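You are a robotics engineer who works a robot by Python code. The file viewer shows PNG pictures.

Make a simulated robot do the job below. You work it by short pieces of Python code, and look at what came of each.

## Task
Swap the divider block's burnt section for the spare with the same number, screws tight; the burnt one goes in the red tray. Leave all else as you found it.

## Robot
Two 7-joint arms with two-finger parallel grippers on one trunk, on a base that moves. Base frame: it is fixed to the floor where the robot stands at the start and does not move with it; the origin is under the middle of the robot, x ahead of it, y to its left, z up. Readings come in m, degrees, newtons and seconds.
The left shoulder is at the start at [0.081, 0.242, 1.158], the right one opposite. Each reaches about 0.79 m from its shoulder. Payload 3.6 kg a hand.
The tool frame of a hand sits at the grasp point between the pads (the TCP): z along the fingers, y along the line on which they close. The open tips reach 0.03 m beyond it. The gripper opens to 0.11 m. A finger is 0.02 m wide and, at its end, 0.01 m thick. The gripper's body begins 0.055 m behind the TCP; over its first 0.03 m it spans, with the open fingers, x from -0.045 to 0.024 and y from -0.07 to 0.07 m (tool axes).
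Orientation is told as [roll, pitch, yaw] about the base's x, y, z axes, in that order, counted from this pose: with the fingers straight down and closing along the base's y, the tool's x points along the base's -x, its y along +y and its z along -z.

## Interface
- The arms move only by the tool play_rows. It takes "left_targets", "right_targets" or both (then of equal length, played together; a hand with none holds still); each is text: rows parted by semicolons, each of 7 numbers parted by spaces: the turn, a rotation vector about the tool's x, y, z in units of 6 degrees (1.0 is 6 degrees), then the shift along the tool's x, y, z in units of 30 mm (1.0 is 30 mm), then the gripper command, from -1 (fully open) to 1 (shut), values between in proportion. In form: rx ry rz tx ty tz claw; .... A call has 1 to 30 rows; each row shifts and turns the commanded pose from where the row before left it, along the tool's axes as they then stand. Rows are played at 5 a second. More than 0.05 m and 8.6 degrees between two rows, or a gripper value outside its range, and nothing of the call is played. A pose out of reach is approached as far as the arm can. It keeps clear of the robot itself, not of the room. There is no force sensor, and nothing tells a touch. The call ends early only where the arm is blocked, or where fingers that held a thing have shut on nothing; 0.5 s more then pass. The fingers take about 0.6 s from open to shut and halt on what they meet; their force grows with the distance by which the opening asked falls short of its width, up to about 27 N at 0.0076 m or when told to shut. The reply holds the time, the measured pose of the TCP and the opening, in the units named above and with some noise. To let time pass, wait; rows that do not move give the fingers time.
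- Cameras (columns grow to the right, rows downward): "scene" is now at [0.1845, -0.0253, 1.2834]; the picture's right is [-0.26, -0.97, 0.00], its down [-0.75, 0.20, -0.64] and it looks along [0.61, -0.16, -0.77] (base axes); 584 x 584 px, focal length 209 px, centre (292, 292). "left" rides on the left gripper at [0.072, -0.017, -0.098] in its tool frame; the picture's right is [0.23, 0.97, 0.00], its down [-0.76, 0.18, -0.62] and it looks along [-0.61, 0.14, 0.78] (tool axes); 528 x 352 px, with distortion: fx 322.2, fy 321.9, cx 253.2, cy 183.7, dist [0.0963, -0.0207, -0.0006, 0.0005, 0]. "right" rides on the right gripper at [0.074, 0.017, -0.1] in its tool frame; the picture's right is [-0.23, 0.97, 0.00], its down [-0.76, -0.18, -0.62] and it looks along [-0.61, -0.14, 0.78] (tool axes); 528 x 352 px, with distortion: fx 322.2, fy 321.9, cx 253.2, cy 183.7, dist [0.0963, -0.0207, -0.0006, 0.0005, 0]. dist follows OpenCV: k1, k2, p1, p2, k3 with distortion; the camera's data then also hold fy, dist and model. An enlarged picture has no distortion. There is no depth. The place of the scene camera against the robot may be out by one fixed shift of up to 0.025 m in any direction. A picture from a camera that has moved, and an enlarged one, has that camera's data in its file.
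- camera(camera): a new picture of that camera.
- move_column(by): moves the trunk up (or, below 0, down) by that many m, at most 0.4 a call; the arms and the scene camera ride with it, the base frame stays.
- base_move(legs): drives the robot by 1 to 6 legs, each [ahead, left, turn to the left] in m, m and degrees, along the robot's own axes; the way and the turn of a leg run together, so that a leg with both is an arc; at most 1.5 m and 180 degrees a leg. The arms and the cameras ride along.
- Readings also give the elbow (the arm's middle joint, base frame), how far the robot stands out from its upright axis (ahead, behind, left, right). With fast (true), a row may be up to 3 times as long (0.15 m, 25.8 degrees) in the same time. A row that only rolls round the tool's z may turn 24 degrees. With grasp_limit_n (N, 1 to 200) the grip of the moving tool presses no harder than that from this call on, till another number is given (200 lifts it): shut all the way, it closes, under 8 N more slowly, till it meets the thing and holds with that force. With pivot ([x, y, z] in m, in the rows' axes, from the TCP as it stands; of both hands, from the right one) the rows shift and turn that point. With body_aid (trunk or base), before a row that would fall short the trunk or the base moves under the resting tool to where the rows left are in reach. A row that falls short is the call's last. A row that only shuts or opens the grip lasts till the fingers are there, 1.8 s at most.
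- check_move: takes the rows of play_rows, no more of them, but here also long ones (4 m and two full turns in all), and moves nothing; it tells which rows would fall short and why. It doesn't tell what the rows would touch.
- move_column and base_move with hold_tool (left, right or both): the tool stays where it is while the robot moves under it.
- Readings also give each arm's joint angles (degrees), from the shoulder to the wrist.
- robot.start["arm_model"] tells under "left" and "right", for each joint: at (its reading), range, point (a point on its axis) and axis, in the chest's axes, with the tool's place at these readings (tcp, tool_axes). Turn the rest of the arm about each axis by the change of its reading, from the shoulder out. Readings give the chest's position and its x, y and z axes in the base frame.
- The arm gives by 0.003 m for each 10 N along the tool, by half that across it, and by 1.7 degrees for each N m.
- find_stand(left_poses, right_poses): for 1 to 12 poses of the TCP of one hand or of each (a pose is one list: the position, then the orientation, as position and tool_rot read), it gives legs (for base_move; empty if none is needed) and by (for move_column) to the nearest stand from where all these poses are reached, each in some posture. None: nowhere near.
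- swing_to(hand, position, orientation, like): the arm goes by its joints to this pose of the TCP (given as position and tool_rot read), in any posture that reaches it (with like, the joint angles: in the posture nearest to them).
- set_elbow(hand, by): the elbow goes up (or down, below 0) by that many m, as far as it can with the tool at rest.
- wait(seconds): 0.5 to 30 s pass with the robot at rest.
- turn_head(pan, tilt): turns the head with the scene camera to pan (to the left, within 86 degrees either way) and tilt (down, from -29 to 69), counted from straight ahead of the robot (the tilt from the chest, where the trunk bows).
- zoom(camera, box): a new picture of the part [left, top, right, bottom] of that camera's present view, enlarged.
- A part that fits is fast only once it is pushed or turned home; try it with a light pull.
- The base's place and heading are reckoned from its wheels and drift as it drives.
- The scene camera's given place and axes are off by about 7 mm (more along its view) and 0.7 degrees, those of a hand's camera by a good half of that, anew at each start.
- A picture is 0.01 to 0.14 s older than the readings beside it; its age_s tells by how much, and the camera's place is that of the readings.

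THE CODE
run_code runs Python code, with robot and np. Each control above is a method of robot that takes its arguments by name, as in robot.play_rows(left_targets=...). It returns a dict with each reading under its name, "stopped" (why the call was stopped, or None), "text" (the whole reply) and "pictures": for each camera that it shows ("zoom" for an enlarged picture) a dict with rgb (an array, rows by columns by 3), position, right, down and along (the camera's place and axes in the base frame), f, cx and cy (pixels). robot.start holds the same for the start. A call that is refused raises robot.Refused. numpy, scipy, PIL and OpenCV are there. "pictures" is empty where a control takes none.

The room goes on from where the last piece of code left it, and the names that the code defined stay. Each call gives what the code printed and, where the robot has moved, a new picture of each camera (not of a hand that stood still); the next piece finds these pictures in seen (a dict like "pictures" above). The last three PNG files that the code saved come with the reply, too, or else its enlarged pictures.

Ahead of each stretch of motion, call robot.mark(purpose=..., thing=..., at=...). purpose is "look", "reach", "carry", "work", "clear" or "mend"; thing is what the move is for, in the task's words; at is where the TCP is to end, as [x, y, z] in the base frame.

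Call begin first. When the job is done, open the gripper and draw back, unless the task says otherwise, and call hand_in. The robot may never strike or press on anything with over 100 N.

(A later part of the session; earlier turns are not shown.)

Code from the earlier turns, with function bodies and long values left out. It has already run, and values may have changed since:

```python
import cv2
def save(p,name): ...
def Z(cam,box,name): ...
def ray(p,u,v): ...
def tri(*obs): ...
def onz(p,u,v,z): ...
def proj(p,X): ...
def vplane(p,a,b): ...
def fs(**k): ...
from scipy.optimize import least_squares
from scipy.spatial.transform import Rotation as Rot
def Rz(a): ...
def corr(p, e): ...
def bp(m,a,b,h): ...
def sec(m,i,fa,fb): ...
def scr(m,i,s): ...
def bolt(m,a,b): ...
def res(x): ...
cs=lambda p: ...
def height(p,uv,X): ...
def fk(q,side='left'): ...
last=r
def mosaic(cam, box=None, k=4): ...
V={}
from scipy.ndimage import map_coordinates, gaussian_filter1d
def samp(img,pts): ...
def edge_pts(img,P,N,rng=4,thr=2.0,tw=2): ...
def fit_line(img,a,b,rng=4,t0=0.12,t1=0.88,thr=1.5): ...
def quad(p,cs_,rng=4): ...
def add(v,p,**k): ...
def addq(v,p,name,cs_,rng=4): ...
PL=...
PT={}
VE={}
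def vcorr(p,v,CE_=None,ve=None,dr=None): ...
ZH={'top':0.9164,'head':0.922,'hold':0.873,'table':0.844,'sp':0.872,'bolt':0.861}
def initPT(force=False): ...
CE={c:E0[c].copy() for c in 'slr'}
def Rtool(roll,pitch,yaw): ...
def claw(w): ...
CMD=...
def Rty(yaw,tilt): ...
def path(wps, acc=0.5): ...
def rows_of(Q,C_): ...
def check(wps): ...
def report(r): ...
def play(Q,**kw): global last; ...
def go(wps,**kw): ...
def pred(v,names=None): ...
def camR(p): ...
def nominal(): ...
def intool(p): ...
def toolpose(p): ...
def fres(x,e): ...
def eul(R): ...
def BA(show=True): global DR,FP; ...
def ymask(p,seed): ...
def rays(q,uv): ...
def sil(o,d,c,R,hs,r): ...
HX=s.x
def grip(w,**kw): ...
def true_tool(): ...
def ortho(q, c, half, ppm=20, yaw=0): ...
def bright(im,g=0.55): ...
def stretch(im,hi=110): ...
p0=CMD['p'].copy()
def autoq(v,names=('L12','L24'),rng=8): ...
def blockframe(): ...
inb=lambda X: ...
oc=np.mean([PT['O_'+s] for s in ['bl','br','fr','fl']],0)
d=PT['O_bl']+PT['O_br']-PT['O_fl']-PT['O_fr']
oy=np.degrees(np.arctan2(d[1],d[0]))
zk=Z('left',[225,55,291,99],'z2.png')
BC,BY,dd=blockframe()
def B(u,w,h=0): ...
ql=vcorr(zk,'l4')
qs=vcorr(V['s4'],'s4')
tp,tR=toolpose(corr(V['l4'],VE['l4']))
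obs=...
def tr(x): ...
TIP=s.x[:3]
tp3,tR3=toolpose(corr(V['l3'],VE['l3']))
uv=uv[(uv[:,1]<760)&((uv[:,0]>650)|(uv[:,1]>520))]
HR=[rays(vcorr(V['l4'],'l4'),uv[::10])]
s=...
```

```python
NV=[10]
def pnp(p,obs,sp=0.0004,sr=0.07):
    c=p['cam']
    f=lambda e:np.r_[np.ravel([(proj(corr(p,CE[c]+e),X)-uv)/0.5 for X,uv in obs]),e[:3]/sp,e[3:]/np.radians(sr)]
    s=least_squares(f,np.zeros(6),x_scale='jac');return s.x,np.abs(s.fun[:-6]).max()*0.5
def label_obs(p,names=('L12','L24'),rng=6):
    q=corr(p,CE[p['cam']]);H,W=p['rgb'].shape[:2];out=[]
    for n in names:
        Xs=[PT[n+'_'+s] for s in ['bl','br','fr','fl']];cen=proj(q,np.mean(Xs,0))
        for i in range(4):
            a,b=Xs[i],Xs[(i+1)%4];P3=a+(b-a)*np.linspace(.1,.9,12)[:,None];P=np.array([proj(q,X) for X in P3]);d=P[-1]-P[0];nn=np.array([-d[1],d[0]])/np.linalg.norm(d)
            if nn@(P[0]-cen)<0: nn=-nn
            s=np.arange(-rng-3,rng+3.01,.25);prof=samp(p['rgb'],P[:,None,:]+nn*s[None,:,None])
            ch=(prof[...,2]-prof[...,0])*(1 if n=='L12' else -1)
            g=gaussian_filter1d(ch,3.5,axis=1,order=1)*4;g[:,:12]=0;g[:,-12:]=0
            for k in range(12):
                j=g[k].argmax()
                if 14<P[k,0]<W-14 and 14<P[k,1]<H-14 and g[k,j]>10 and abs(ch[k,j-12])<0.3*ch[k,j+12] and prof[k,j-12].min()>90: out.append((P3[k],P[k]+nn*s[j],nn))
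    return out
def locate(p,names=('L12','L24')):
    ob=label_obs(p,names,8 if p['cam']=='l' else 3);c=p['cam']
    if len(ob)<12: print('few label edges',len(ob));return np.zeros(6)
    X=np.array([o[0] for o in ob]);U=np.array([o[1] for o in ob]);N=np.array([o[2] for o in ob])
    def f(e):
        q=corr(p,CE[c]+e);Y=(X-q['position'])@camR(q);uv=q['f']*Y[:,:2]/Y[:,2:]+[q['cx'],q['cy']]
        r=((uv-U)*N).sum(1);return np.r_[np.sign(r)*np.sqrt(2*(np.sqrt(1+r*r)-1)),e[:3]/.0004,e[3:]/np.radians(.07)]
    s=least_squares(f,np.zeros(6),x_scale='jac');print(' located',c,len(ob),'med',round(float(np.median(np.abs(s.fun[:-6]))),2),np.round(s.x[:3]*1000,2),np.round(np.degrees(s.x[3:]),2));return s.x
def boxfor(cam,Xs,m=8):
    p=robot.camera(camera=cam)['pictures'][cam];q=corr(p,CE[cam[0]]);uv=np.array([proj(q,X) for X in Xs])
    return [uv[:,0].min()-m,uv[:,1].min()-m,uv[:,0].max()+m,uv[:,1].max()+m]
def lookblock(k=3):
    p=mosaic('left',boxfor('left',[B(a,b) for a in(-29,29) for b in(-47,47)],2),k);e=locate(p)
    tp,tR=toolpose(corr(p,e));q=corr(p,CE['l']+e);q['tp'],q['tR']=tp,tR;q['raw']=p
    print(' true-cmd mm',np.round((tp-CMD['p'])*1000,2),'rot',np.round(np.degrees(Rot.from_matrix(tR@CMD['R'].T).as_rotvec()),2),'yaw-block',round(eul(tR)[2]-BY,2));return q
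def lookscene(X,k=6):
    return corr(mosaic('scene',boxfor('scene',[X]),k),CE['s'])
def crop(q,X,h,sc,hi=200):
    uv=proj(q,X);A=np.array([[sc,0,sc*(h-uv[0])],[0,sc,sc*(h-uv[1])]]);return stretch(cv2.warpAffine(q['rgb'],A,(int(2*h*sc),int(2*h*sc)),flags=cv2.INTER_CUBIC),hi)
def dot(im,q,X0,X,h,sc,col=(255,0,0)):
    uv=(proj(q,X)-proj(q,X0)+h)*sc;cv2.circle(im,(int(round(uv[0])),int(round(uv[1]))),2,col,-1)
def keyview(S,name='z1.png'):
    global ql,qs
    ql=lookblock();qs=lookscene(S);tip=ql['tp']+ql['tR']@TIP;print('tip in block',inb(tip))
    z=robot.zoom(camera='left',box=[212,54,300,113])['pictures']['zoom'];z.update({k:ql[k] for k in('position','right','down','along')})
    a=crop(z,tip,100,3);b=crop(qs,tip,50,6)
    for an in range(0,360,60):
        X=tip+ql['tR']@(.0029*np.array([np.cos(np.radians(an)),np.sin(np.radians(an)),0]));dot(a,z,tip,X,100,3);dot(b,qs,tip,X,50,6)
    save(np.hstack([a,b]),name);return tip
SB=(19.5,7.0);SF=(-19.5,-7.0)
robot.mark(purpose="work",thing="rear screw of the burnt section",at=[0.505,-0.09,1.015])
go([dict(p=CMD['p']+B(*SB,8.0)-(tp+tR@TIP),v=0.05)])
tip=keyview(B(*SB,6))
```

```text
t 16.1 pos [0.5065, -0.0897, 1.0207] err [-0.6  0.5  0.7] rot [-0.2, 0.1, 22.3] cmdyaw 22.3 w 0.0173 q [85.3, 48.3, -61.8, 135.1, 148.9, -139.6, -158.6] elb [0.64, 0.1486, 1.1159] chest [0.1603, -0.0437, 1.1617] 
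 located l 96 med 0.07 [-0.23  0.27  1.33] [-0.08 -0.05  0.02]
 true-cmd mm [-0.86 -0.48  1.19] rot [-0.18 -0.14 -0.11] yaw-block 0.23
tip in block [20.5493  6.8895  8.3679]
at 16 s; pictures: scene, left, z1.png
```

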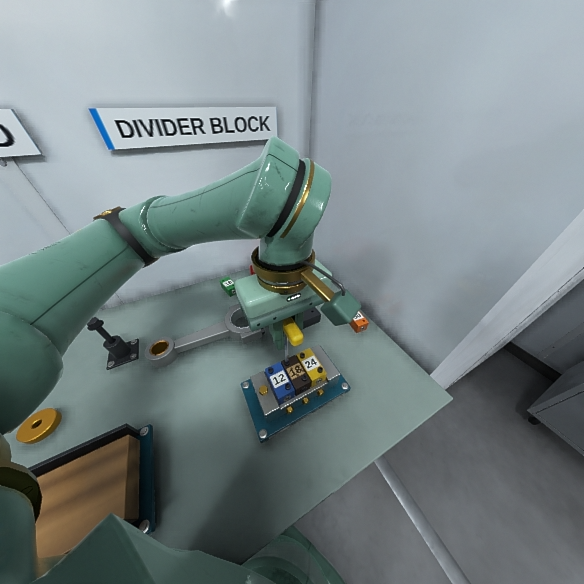

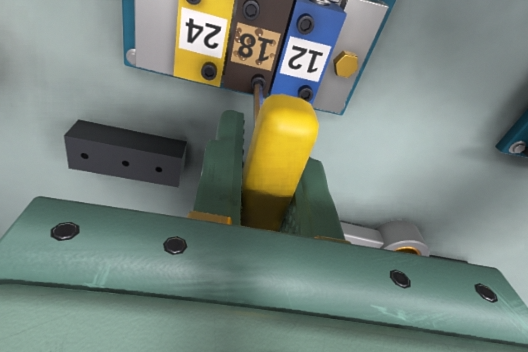

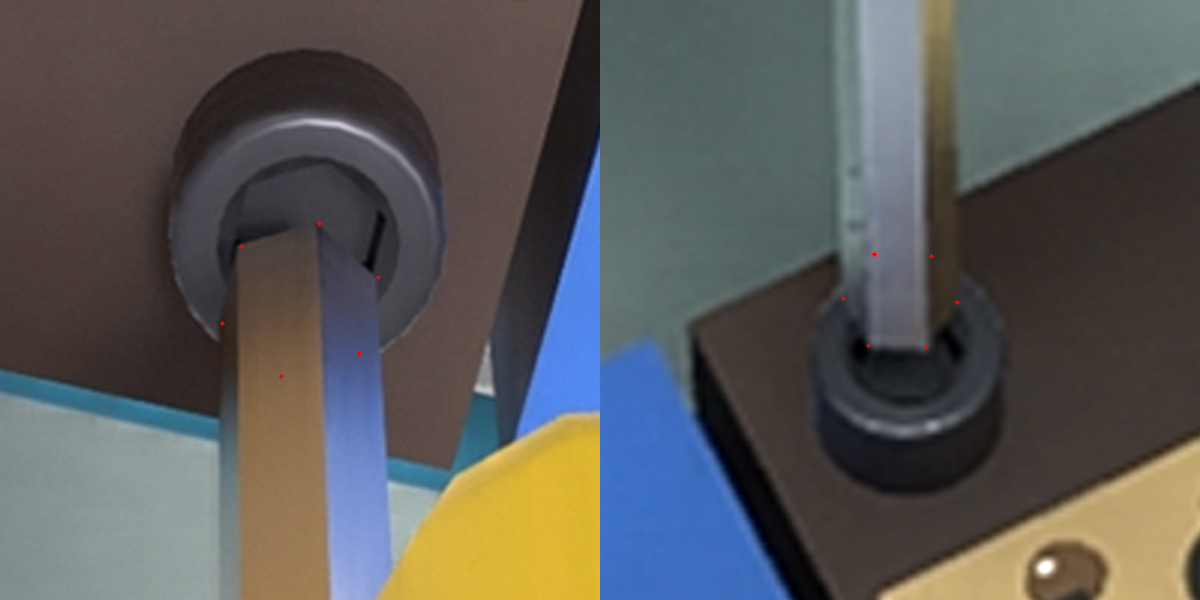

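```python
locate(V['l4']);print(VE['l4'][:3]*1000,np.degrees(VE['l4'][3:]));locate(V['l1']);print(VE['l1'][:3]*1000,np.degrees(VE['l1'][3:]));locate(V['s4'])
for k in (2,4):
    q=lookblock(k);print(inb(q['tp']+q['tR']@TIP))
a,b=true_tool();print(inb(a+b@TIP))
save(q,'z1.png')
```

```text
located l 96 med 0.13 [ 0.14  0.07 -0.06] [ 0.    0.06 -0.11]
[ 0.0889  0.0305 -0.1197] [-0.0136  0.0722 -0.0959]
 located l 96 med 0.11 [0.17 0.1  0.16] [ 0.02 -0.02  0.09]
[0.1712 0.0669 0.0636] [ 0.0045 -0.0272  0.0901]
 located s 96 med 0.23 [-0.02  0.07  0.21] [-0.01 -0.   -0.  ]
 located l 96 med 0.15 [-0.24  0.31  1.26] [-0.08 -0.04  0.01]
 true-cmd mm [-0.88 -0.5   1.27] rot [-0.18 -0.14 -0.09] yaw-block 0.25
[20.5296  6.8733  8.4478]
 located l 96 med 0.23 [-0.17  0.19  1.27] [-0.1  -0.05  0.02]
 true-cmd mm [-0.95 -0.5   1.22] rot [-0.18 -0.15 -0.11] yaw-block 0.23
[20.4856  6.9034  8.3903]
true tool [ 0.5051 -0.0911  1.022 ] [-0.2146  0.0259 22.2396] true-cmd mm [-2.02 -0.9   1.96] rot [-0.21 -0.06 -0.06]
[19.179   6.943   9.1347]
at 16 s; pictures: z1.png
```

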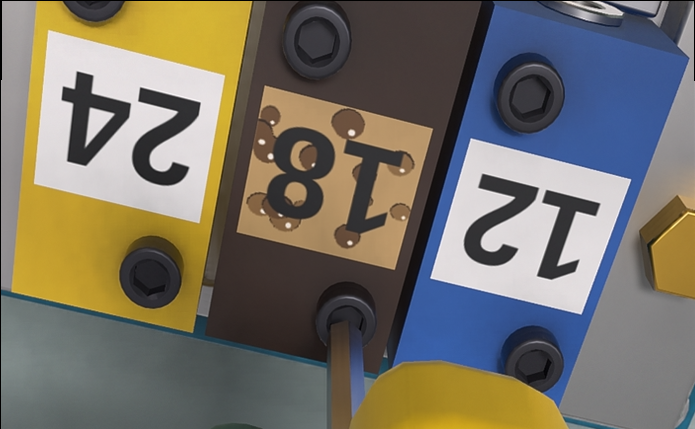

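```python
def locate(p,names=('L12','L24')):
    ob=label_obs(p,names,max(8,int(p['f']/110)) if p['cam']=='l' else 3);c=p['cam']
    if len(ob)<12: print('few label edges',len(ob));return np.zeros(6)
    X=np.array([o[0] for o in ob]);U=np.array([o[1] for o in ob]);N=np.array([o[2] for o in ob])
    def f(e):
        q=corr(p,CE[c]+e);Y=(X-q['position'])@camR(q);uv=q['f']*Y[:,:2]/Y[:,2:]+[q['cx'],q['cy']]
        r=((uv-U)*N).sum(1)/0.7;return np.r_[np.sign(r)*np.sqrt(2*(np.sqrt(1+r*r)-1)),e[:3]/.0008,e[3:]/np.radians(.1)]
    s=least_squares(f,np.zeros(6),x_scale='jac');print(' located',c,len(ob),'med',round(float(np.median(np.abs(s.fun[:-6]))),2),np.round(s.x[:3]*1000,2),np.round(np.degrees(s.x[3:]),2));return s.x
go([dict(p=CMD['p']+B(*SB,7.2)-tip,v=0.01),dict(p=CMD['p']+B(*SB,1.5)-tip,v=0.012)])
tip=keyview(B(*SB,6))
```

```text
t 17.0 pos [0.5062, -0.0894, 1.0155] err [0.1 1.1 2.3] rot [-0.1, 0.0, 22.3] cmdyaw 22.3 w 0.0173 q [84.2, 48.2, -62.0, 135.1, 147.8, -139.6, -158.7] elb [0.6385, 0.1512, 1.1124] chest [0.1601, -0.0436, 1.1618] 
 located l 96 med 0.12 [-1.33 -0.17  0.96] [ 0.   -0.06 -0.05]
 true-cmd mm [-0.65 -0.77  2.04] rot [-0.08 -0.04 -0.12] yaw-block 0.22
tip in block [19.498   6.8525  2.3482]
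at 17 s; pictures: scene, left, z1.png
```

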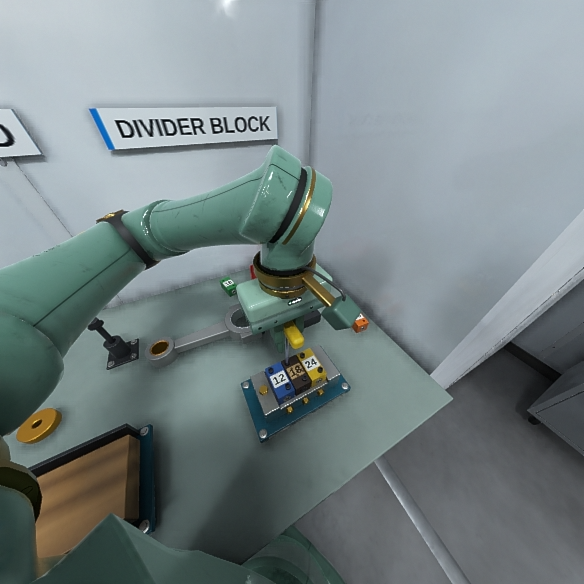

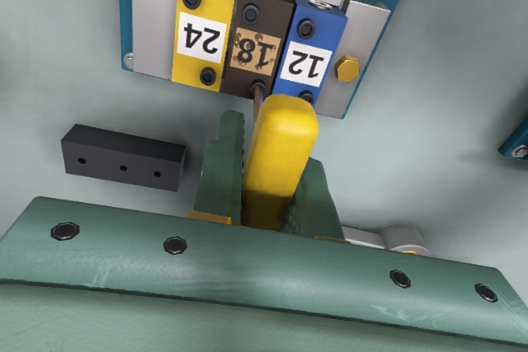

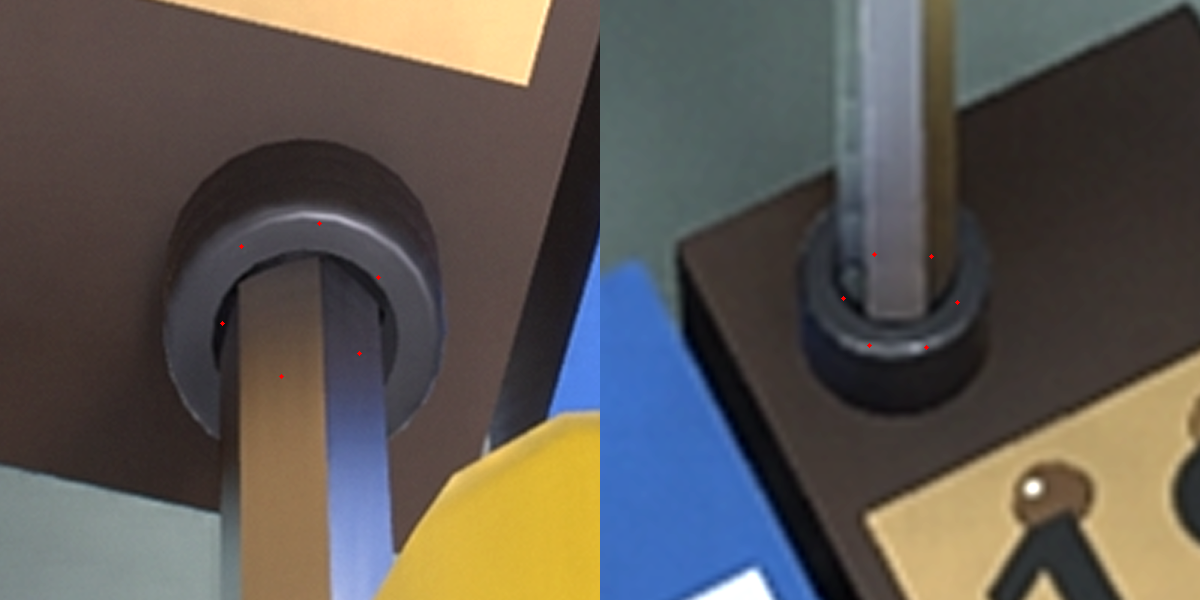

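```python
def tipcmd(): return CMD['p']+CMD['R']@TIP
def at_tip(X,yaw): return np.array(X)-Rty(yaw,CMD['tilt'])@TIP
def turnQ(deg,dz=0,step=8.3,dxy=(0,0)):
    n=int(np.ceil(abs(deg)/step));T=tipcmd()
    return np.array([np.r_[at_tip(T+np.array([dxy[0],dxy[1],dz])*t,CMD['yaw']+deg*t),CMD['yaw']+deg*t,CMD['w'],CMD['tilt']] for t in np.arange(1,n+1)/n])
for txt,kw in [("0 0 -3 0 0 0 1",dict(pivot=[float(x) for x in TIP])),("0 0 -3 0 0 -0.002 1",dict(pivot=[float(x) for x in TIP])),("; ".join(["0 0 -2 0 0 0 1"]*30),{})]:
    try: print(robot.check_move(left_targets=txt,**kw)['text'])
    except Exception as e: print('ERR',e)
play(turnQ(120,0.0004))
tip=keyview(B(*SB,6))
```

```text
every row is in reach
every row is in reach
every row is in reach
t 20.4 pos [0.508, -0.088, 1.0162] err [-1.3  1.   2.6] rot [0.2, 0.3, 141.9] cmdyaw 142.3 w 0.0173 q [104.7, 52.9, -84.4, 135.2, 137.0, -115.6, -56.5] elb [0.6415, 0.1658, 1.1774] chest [0.1593, -0.0433, 1.1621] 
 located l 56 med 0.21 [-0.11 -0.97  0.88] [ 0.09 -0.07  0.16]
 true-cmd mm [-0.1  -0.46  1.95] rot [-0.38  0.1  -0.47] yaw-block 119.87
tip in block [19.7441  6.5985  2.6616]
at 20 s; pictures: scene, left, z1.png
```

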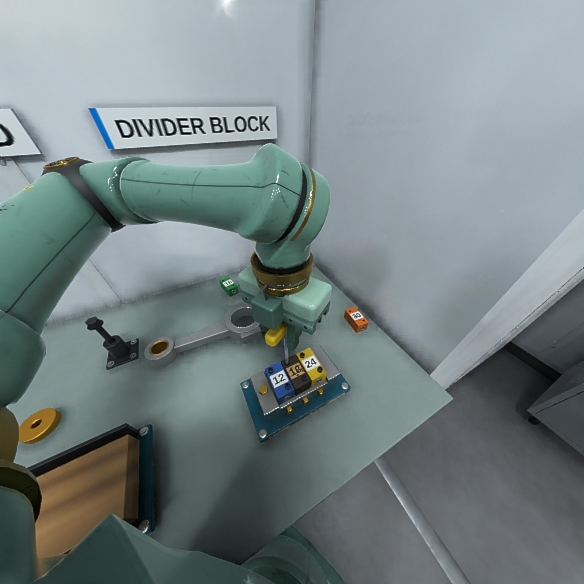

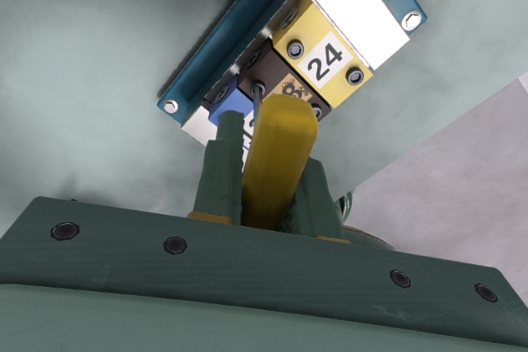

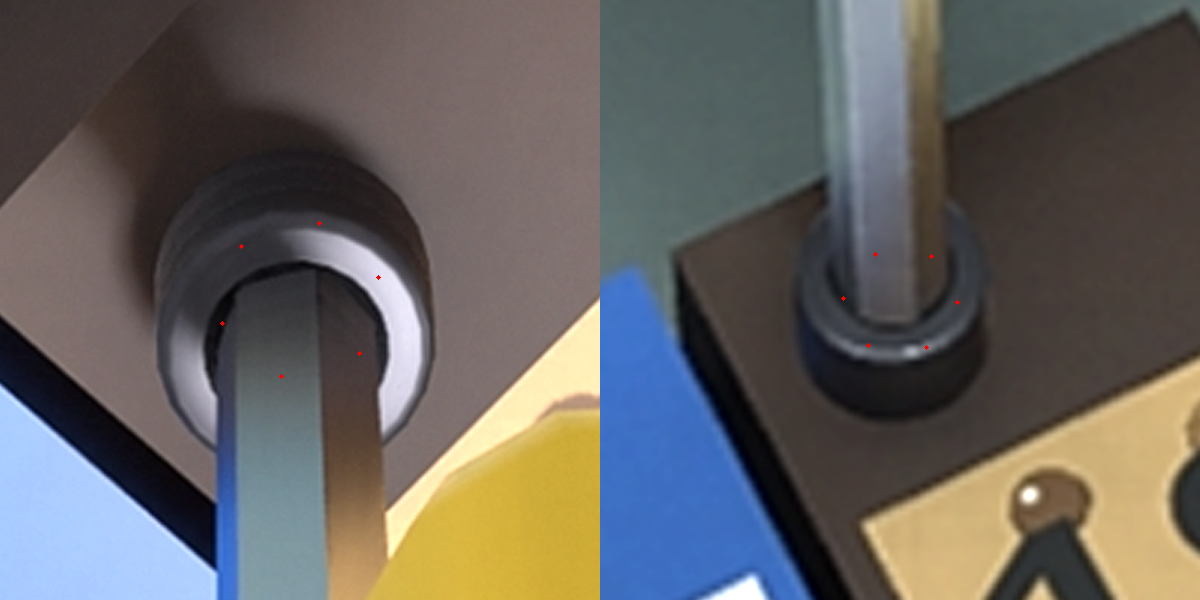

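```python
def lookscene(X,k=6):
    p=mosaic('scene',boxfor('scene',[X]),k)
    return corr(p,CE['s']+(locate(p) if np.linalg.norm(X-BC)<0.06 else 0))
q4=corr(V['s4'],CE['s']+locate(V['s4']))
def headview(qs,S,ref=None,h=6):
    ims=[]
    for q in (ref or q4,qs):
        X0=B(*S,5);im=crop(q,X0,30,10,150)
        for an in range(0,360,20):
            dot(im,q,X0,B(S[0]+5*np.cos(np.radians(an)),S[1]+5*np.sin(np.radians(an)),0),30,10,(0,255,0))
            dot(im,q,X0,B(S[0]+5*np.cos(np.radians(an)),S[1]+5*np.sin(np.radians(an)),h),30,10,(255,0,0))
        ims.append(im)
    return np.hstack(ims)
qs=lookscene(B(*SB,6));save(headview(qs,SB),'z1.png');print(last['text'])
```

```text
located s 96 med 0.29 [-0.15  0.05  0.5 ] [-0.03  0.01 -0.01]
 located s 96 med 0.22 [-0.03  0.01  0.22] [-0.02  0.02 -0.  ]
time_s: 20.4
left_position: [0.508, -0.088, 1.0162]
left_tool_rot: [0.2, 0.3, 141.9]
left_grip_width: 0.0173
left_joint angles: [104.7, 52.9, -84.4, 135.2, 137.0, -115.6, -56.5]
left_elbow: [0.6415, 0.1658, 1.1774]
right_position: [0.2153, -0.4667, 1.0481]
right_tool_rot: [0.0, 0.2, -40.4]
right_grip_width: 0.1099
right_joint angles: [105.9, 68.7, -79.5, 129.3, -122.4, 126.0, -162.6]
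right_elbow: [-0.0542, -0.5447, 1.1782]
left joints allow a turn about the tool's z of: [150.0, -260.0]
trunk travel left (down, up): [-0.274, 0.489]
robot x, y, heading: [0.1127, -0.0032, -40.5]
stands out: [0.457, 0.327, 0.537, 0.589]
chest position: [0.1593, -0.0433, 1.1621]
chest axes: [[0.7517, -0.6367, -0.1716], [0.6463, 0.7631, 0.0001], [0.1309, -0.111, 0.9852]]
head pan, tilt: [34.1, 42.0]
at 20 s; pictures: z1.png
```

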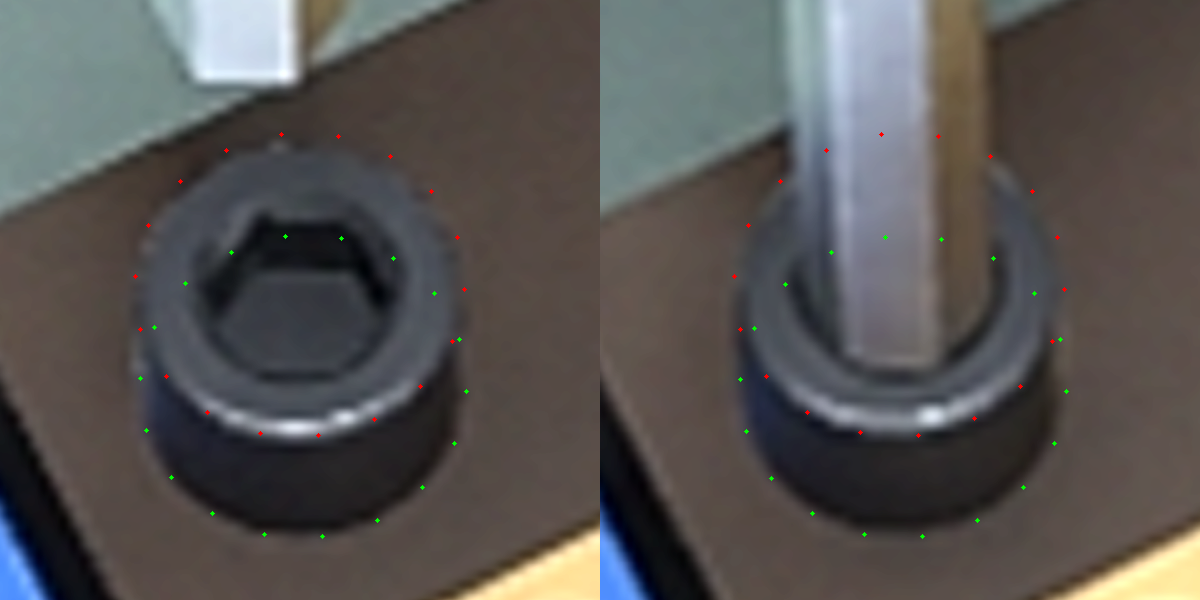

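```python
def turn(deg,dz=0.0,step=18.0):
    # roll about the key's tip; the rise goes into the slow first and last rows
    global last
    sg=np.sign(deg);a=abs(deg)
    if a<=25: return play(turnQ(deg,dz))
    n=int(np.ceil((a-16)/step));steps=[8.]+[(a-16)/n]*n+[8.];tz=[dz/2]+[0]*n+[dz/2]
    txt='; '.join('0 0 %.5f 0 0 %.5f %.4f'%(-sg*s_/6,-z_/0.03,claw(CMD['w'])) for s_,z_ in zip(steps,tz))
    T=tipcmd();r=robot.play_rows(left_targets=txt,pivot=[float(x) for x in TIP]);last=r
    CMD['yaw']+=deg;CMD['R']=Rty(CMD['yaw'],CMD['tilt']);CMD['p']=at_tip(T+[0,0,dz],CMD['yaw']);report(r);print(r.get("left joints allow a turn about the tool's z of"))
    if r['stopped']: print(r['text']);raise RuntimeError('stopped')
    return r
turn(240,0.0008)
tip=keyview(B(*SB,6));save(headview(qs,SB),'z2.png')
```

```text
t 23.8 pos [0.5064, -0.0895, 1.0162] err [0.3 1.  1.8] rot [-0.5, 0.1, 22.3] cmdyaw 22.3 w 0.0173 q [144.2, 44.7, -128.1, 135.6, 131.5, -78.4, 161.2] elb [0.6003, 0.1636, 1.311] chest [0.1596, -0.0436, 1.1621] 
[360.0, -20.0]
 located l 96 med 0.17 [ 0.24 -0.76  0.15] [ 0.03 -0.13  0.31]
 true-cmd mm [-1.05 -0.16  1.62] rot [-0.4   0.02 -0.36] yaw-block -0.03
 located s 96 med 0.18 [-0.01 -0.    0.25] [-0.02  0.02  0.  ]
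tip in block [19.0791  7.128   3.1186]
at 24 s; pictures: scene, left, z1.png, z2.png
```

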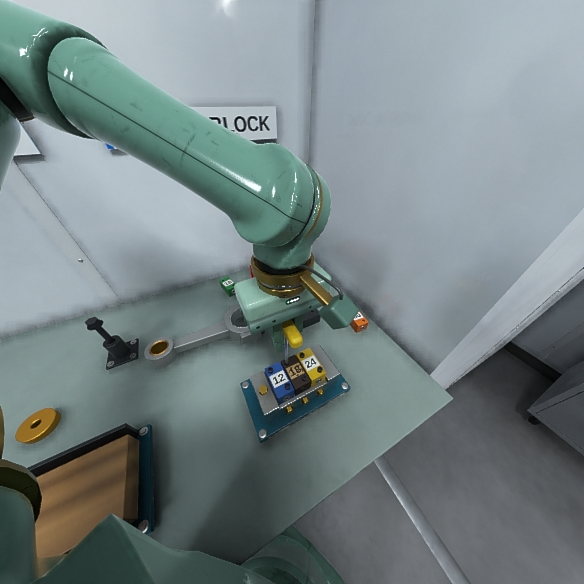

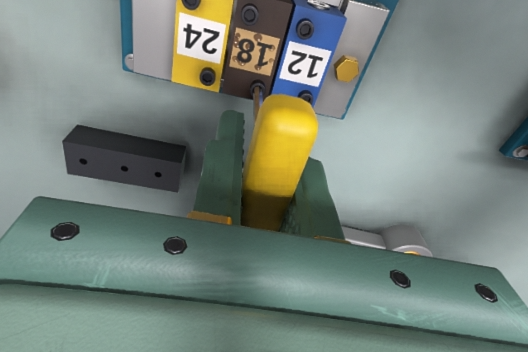

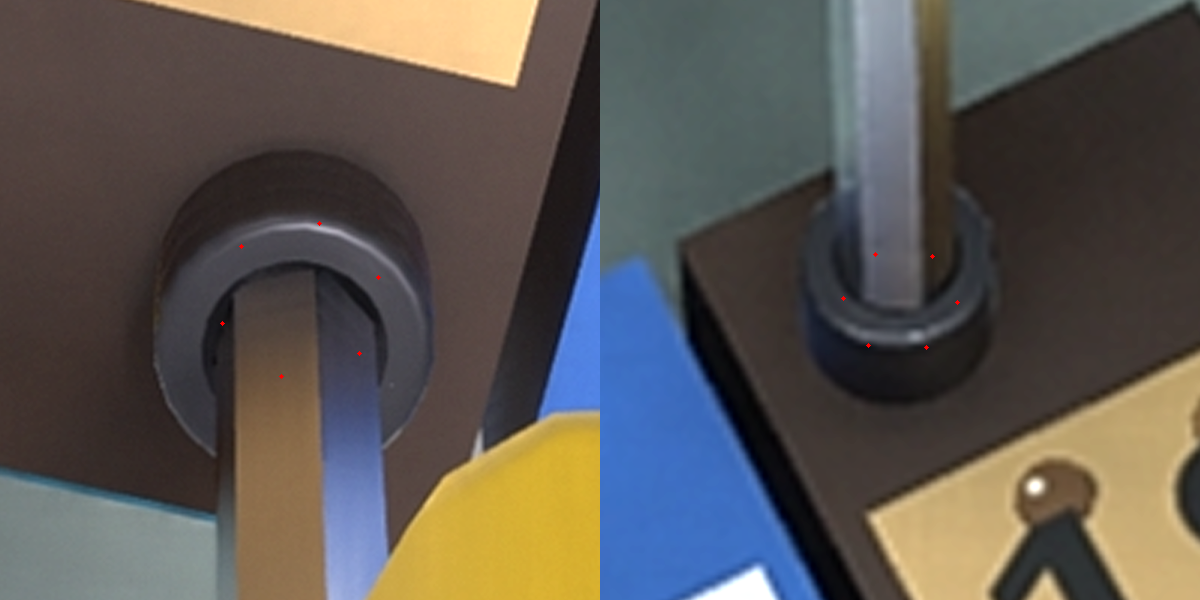

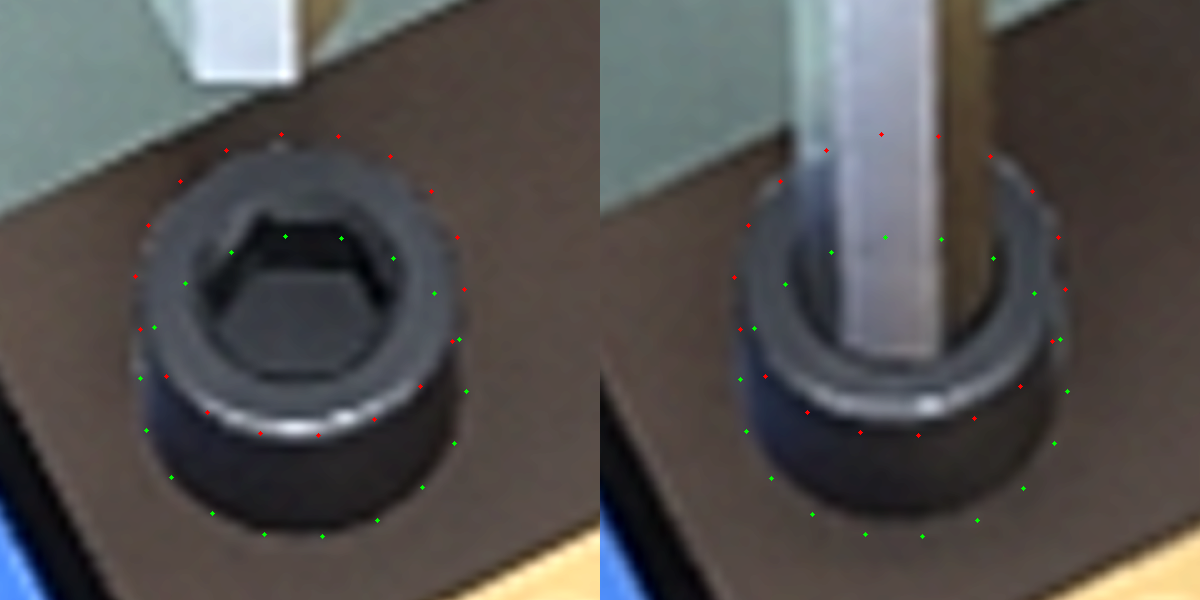

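```python
def rise(qs,S,ref=None,h0=0.0):
    # shift of the head's near half against the reference, as (height, sideways) in mm
    ref=ref or q4;v=B(*S)-qs['position'];az=np.degrees(np.arctan2(v[1],v[0]))-BY+180
    an=np.radians(az+np.linspace(-75,75,31));rh=[(r_,6) for r_ in np.arange(3.5,5,.25)]+[(5,h) for h in np.arange(6,2.9,-.3)]
    P=np.array([[B(S[0]+r_*np.cos(a),S[1]+r_*np.sin(a),h) for a in an] for r_,h in rh]);side=Rz(az+BY+90)[:,0]
    def get(q,d):
        Y=(P+d-q['position'])@camR(q);g=cv2.GaussianBlur(q['rgb'].astype(np.float32).mean(2),(0,0),0.6) if 'g' not in q else q['g'];q['g']=g
        x=map_coordinates(g,[q['f']*Y[...,1]/Y[...,2]+q['cy'],q['f']*Y[...,0]/Y[...,2]+q['cx']],order=1).ravel();x=x-x.mean();return x/np.linalg.norm(x)
    t=get(ref,np.zeros(3));best=max((float(t@get(qs,np.array([0,0,h/1000])+side*s_/1000)),round(float(h),2),round(float(s_),2)) for h in np.arange(h0-2,h0+2,.04) for s_ in np.arange(-.8,.81,.05))
    print('rise',best[1],'side',best[2],'ncc',round(best[0],3));return best[1]
def tipfit(update=True):
    global TIP
    z=robot.zoom(camera='left',box=[212,54,300,113])['pictures']['zoom'];q=corr(intool(z),CE['l']);im=cv2.GaussianBlur(z['rgb'].astype(np.float32),(0,0),0.8)
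    c=lambda a,dz=0:TIP+.0029*np.array([np.cos(np.radians(a)),np.sin(np.radians(a)),0])-KAX*dz
    segs=[(c(0),c(60)),(c(0),c(-60))]+[(c(a),c(a,.008)) for a in(0,60,-60,-120)];P=[];N=[]
    for a,b in segs:
        a,b=proj(q,a),proj(q,b);d=(b-a)/np.linalg.norm(b-a);P+=list(a+(b-a)*np.linspace(.1,.9,14)[:,None]);N+=[[-d[1],d[0]]]*14
    P=np.array(P);N=np.array(N);g=np.arange(-1.5,1.51,.05)/1000;D=np.array([[a,b,0] for a in g for b in g]);J=np.c_[proj(q,TIP+[.001,0,0])-proj(q,TIP),proj(q,TIP+[0,.001,0])-proj(q,TIP)]*1000
    U=P[None]+(D[:,:2]@J.T)[:,None];sc=np.sqrt(np.linalg.norm(samp(im,U+N)-samp(im,U-N),axis=2)).mean(1);d=D[sc.argmax()]
    print('tip shift',d*1000,'score',round(sc.max(),2))
    if update: TIP=TIP+d
KAX=(TIP-np.array([-.00055,.0001,-.01835]));KAX/=np.linalg.norm(KAX)
rise(qs,SB,h0=1)
T1=tipcmd().copy()
go([dict(p=CMD['p']+[0,0,.008],v=0.03)])
turn(-360,0,step=23)
tipfit()
tip=keyview(B(*SB,6));rise(qs,SB,h0=1)
```

```text
rise 1.04 side 0.0 ncc 0.959
t 24.4 pos [0.5055, -0.089, 1.0228] err [-0.6  1.5  0.4] rot [-0.4, 0.0, 22.0] cmdyaw 22.3 w 0.0173 q [145.1, 44.5, -127.8, 135.1, 133.2, -79.3, 160.7] elb [0.6001, 0.1646, 1.3121] chest [0.1596, -0.0434, 1.1621] 
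t 28.3 pos [0.5055, -0.0898, 1.0226] err [-0.6  0.7  0.2] rot [-0.2, -0.2, 22.4] cmdyaw 22.3 w 0.0173 q [85.3, 47.7, -61.2, 135.3, 150.5, -141.4, -156.3] elb [0.6403, 0.1452, 1.1141] chest [0.1598, -0.0437, 1.1621] 
[30.0, -360.0]
tip shift [-0.55 -0.2   0.  ] score 4.6
 located l 96 med 0.12 [-1.07 -0.42  0.6 ] [ 0.   -0.13  0.14]
 true-cmd mm [-1.72  0.05 -0.37] rot [-0.09 -0.47 -0.06] yaw-block 0.28
 located s 96 med 0.2 [-0.13  0.01  0.27] [-0.02  0.   -0.  ]
tip in block [20.0055  7.5466  9.1545]
rise 1.04 side 0.0 ncc 0.96
at 28 s; pictures: scene, left, z1.png
```

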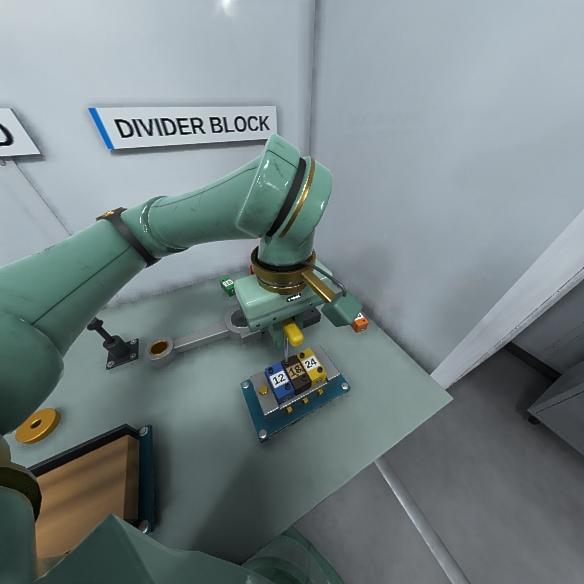

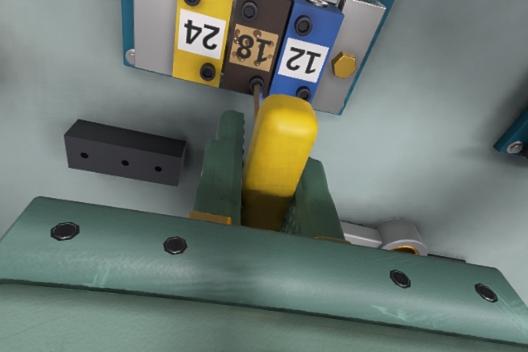

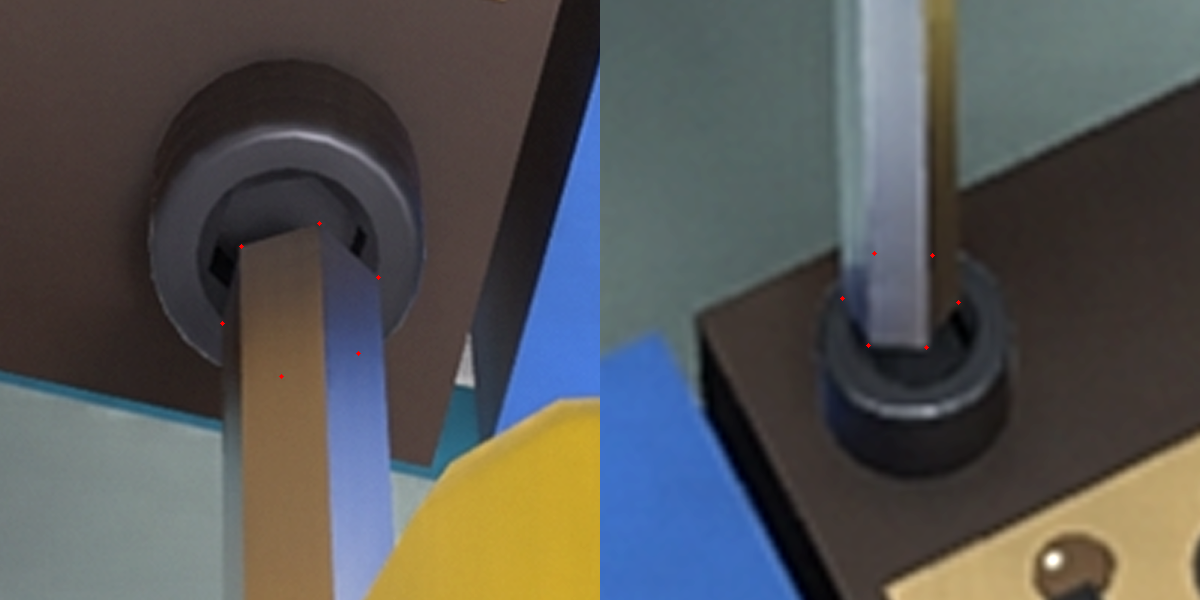

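```python
def handlefit():
    z=robot.zoom(camera='left',box=[190,85,400,225])['pictures']['zoom'];q=corr(intool(z),CE['l'])
    sd=proj(q,[.02,0,-.025]).astype(int);uv=ymask(z,sd);t=proj(q,TIP)
    uv=uv[(uv[:,1]<330)&((uv[:,0]>t[0]+18)|(uv[:,1]>t[1]+125))];o,d=rays(q,uv[::8])
    s=least_squares(lambda x:sil(o,d,x[:3],np.eye(3),HX[4:7],HX[7])*1000,[0,0,-.02],x_scale='jac',loss='soft_l1',f_scale=.3);print('handle in tool',s.x*1000,round(np.median(np.abs(s.fun)),2))
handlefit()
def enter(S,h,dyaw=0.0,press=0.6):
    # h: rise of the head in mm; uses the last measured tip
    T=tipcmd();y=CMD['yaw']+dyaw;h1=min(inb(tip)[2],7.2+h)
    go([dict(p=at_tip(T+B(*S,h1)-tip,y),yaw=y,v=0.015),dict(p=at_tip(T+B(*S,2.3+h-press)-tip,y),v=0.015)])
enter(SB,1.0,-6)
tip=keyview(B(*SB,6))
if inb(tip)[2]<4.3:
    turn(366,0.001)
    tip=keyview(B(*SB,6),'z2.png');rise(qs,SB,h0=1.5);handlefit();save(headview(qs,SB),'z3.png')
```

```text
handle in tool [ -1.0167   0.163  -17.1965] 0.16
t 29.4 pos [0.505, -0.0903, 1.016] err [-0.7  0.7  0.1] rot [-0.1, -0.6, 16.6] cmdyaw 16.3 w 0.0173 q [83.3, 47.2, -60.4, 135.5, 150.2, -143.0, -161.0] elb [0.6396, 0.1434, 1.1035] chest [0.1598, -0.0435, 1.1621] 
 located l 96 med 0.1 [ 0.33 -0.92 -0.01] [0.06 0.   0.03]
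 true-cmd mm [-1.54 -0.4   0.42] rot [ 0.12 -0.47  0.14] yaw-block -5.52
 located s 96 med 0.19 [-0.09  0.03  0.29] [-0.02  0.01 -0.  ]
tip in block [19.6271  6.8445  3.4914]
t 34.1 pos [0.5051, -0.0909, 1.0167] err [-0.7  0.3 -0.2] rot [0.2, -0.1, 22.5] cmdyaw 22.3 w 0.0173 q [145.3, 42.9, -129.3, 135.0, 132.5, -77.4, 160.8] elb [0.5986, 0.1598, 1.3167] chest [0.1595, -0.0432, 1.1621] 
[360.0, -20.0]
 located l 96 med 0.11 [-1.34 -0.58  0.42] [ 0.03 -0.1   0.1 ]
 true-cmd mm [-1.91 -0.52  0.1 ] rot [ 0.18 -0.18  0.07] yaw-block 0.4
 located s 96 med 0.29 [-0.16 -0.03  0.2 ] [-0.02  0.01 -0.01]
tip in block [18.8292  7.1304  4.1699]
rise 2.06 side 0.0 ncc 0.953
handle in tool [ -0.9283   0.0753 -17.4506] 0.16
at 34 s; pictures: scene, left, z1.png, z2.png, z3.png
```

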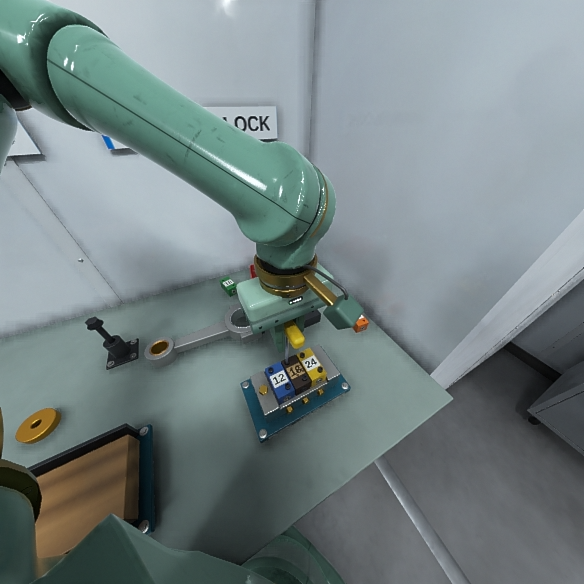

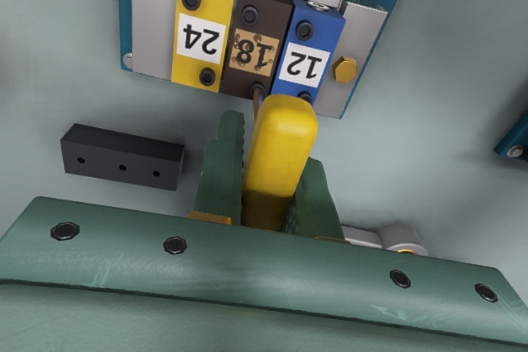

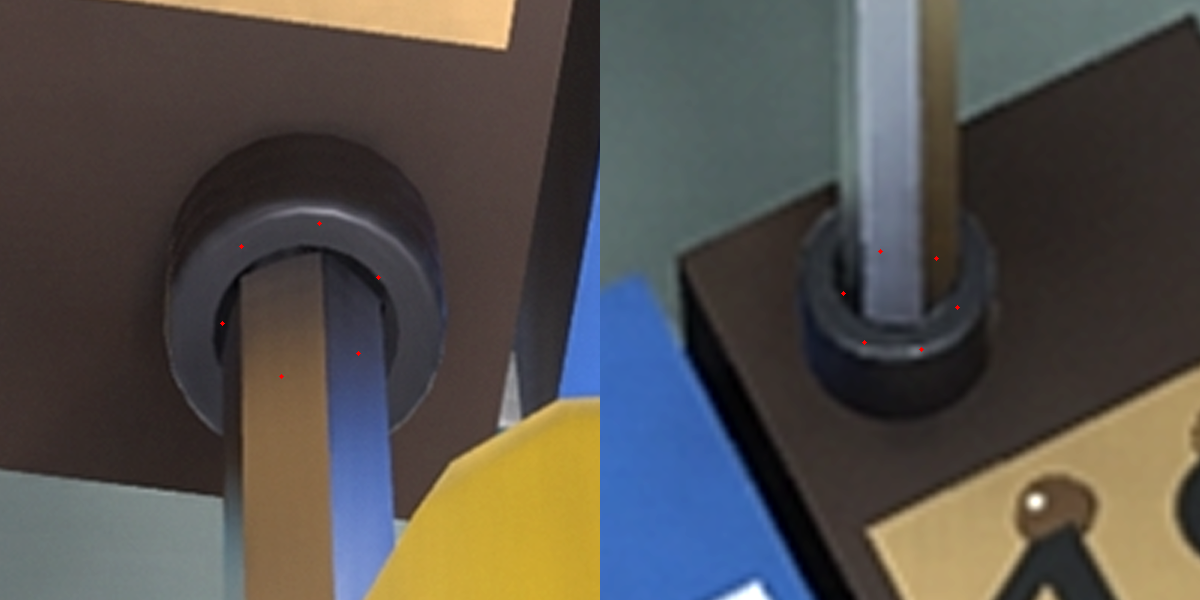

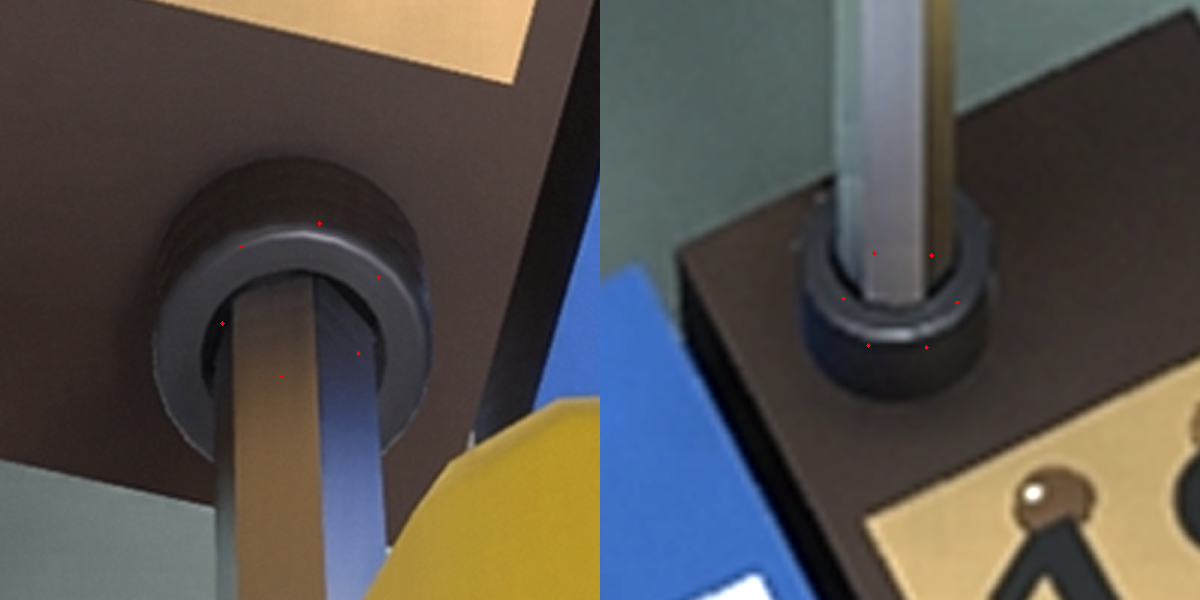

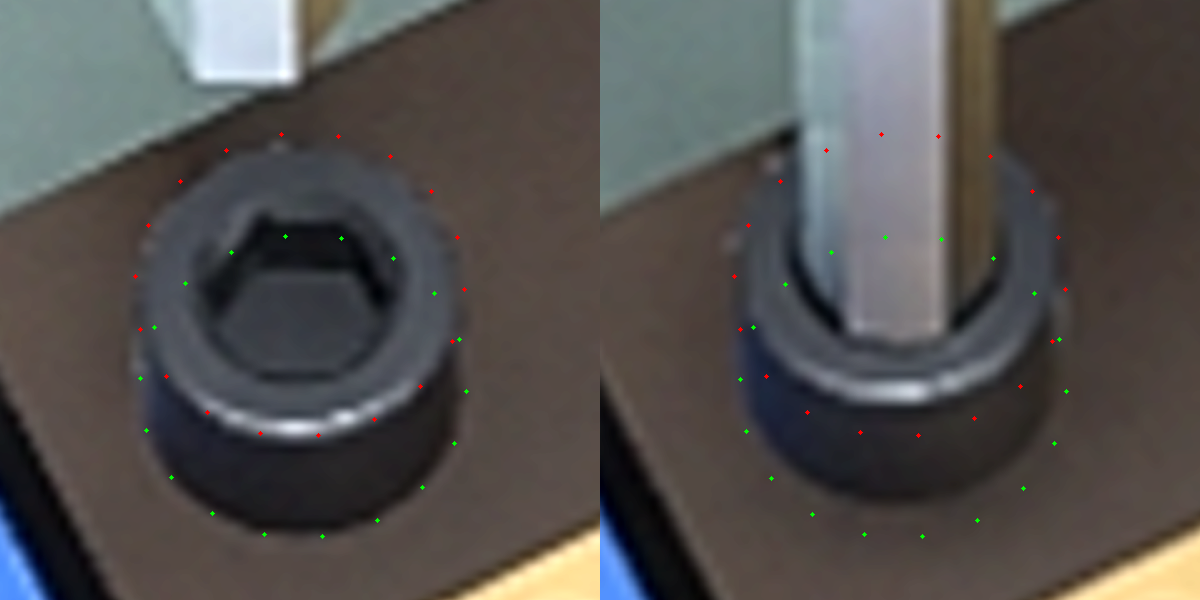

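```python
def turn(deg,dz=0.0,step=18.0,du=0.0,dw=0.0):
    # roll about the key's tip; shifts go into the slow first and last rows
    global last
    sg=np.sign(deg);a=abs(deg);D=Rz(BY)@np.array([du,dw,dz])
    if a<=25: return play(turnQ(deg,dz,dxy=D[:2]))
    n=int(np.ceil((a-16)/step));steps=[8.]+[(a-16)/n]*n+[8.];sh=[np.r_[D[:2]*.4,dz/2]]+[np.zeros(3)]*n+[np.r_[D[:2]*.6,dz/2]]
    rows=[];y=CMD['yaw']
    for s_,d in zip(steps,sh):
        t=Rty(y,CMD['tilt']).T@d/0.03;rows.append('0 0 %.5f %.5f %.5f %.5f %.4f'%(-sg*s_/6,*t,claw(CMD['w'])));y+=sg*s_
    T=tipcmd();r=robot.play_rows(left_targets='; '.join(rows),pivot=[float(x) for x in TIP]);last=r
    CMD['yaw']+=deg;CMD['R']=Rty(CMD['yaw'],CMD['tilt']);CMD['p']=at_tip(T+D,CMD['yaw']);report(r)
    if r['stopped']: print(r['text']);raise RuntimeError('stopped')
    return r
def stroke(S,h):
    global tip
    go([dict(p=CMD['p']+[0,0,.007],v=0.04)])
    turn(-366,0,step=23,du=-.0007)
    tipfit();tip=keyview(B(*S,6))
    enter(S,h,0)
    tip=keyview(B(*S,6),'z2.png')
    assert inb(tip)[2]<3.3+h
    turn(366,0.001,du=.0007)
    tip=keyview(B(*S,6),'z2.png');h2=rise(qs,S,h0=h+.5);save(headview(qs,S),'z3.png');return h2
hB=stroke(SB,2.0)
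```

```text
t 34.8 pos [0.505, -0.0911, 1.0241] err [-0.8  0.1  0.2] rot [-0.2, -0.3, 22.3] cmdyaw 22.3 w 0.0173 q [146.4, 43.3, -129.0, 135.0, 133.6, -78.1, 160.3] elb [0.597, 0.1636, 1.3179] chest [0.1597, -0.0436, 1.1621] 
t 38.8 pos [0.5041, -0.089, 1.023] err [-0.9  2.2 -0.9] rot [0.0, -0.2, 16.4] cmdyaw 16.3 w 0.0173 q [85.1, 47.2, -60.7, 135.1, 151.5, -142.4, -161.3] elb [0.6383, 0.1431, 1.1124] chest [0.1598, -0.0438, 1.1621] 
tip shift [-0.85 -0.15  0.  ] score 5.33
 located l 96 med 0.07 [-0.94 -0.89  0.4 ] [ 0.05 -0.03 -0.07]
 true-cmd mm [-1.52 -0.76 -0.63] rot [-0.01 -0.32  0.19] yaw-block -5.47
 located s 96 med 0.16 [-0.14  0.01  0.31] [-0.02  0.    0.  ]
tip in block [19.3302  6.1784 10.4371]
t 39.7 pos [0.5037, -0.0905, 1.0169] err [-1.2 -0.1 -0.3] rot [-0.1, -0.2, 16.6] cmdyaw 16.3 w 0.0173 q [83.7, 47.4, -60.6, 135.4, 150.2, -142.3, -161.5] elb [0.6378, 0.1424, 1.1069] chest [0.1603, -0.0437, 1.162] 
 located l 96 med 0.12 [ 0.55 -0.02  0.48] [-0.   -0.    0.05]
 true-cmd mm [-1.38 -0.83  0.22] rot [ 0.13 -0.28  0.25] yaw-block -5.41
 located s 96 med 0.22 [-0.14 -0.02  0.2 ] [-0.02  0.01 -0.  ]
tip in block [19.627   7.1122  4.5592]
t 44.5 pos [0.504, -0.0887, 1.0189] err [-1.7  1.7  0.7] rot [0.0, 0.5, 22.9] cmdyaw 22.3 w 0.0173 q [146.1, 43.7, -130.0, 135.4, 132.6, -76.7, 160.1] elb [0.5985, 0.1641, 1.3192] chest [0.1599, -0.044, 1.1619] 
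 located l 96 med 0.11 [ 0.15 -1.05  0.52] [ 0.05 -0.02  0.02]
 true-cmd mm [-1.66 -0.38 -0.23] rot [-0.27  0.38  0.36] yaw-block 0.7
 located s 96 med 0.13 [-0.3  -0.02  0.17] [-0.02 -0.01 -0.01]
tip in block [19.0062  7.4374  5.0678]
rise 3.1 side -0.05 ncc 0.927
at 45 s; pictures: scene, z1.png, z2.png, z3.png
```

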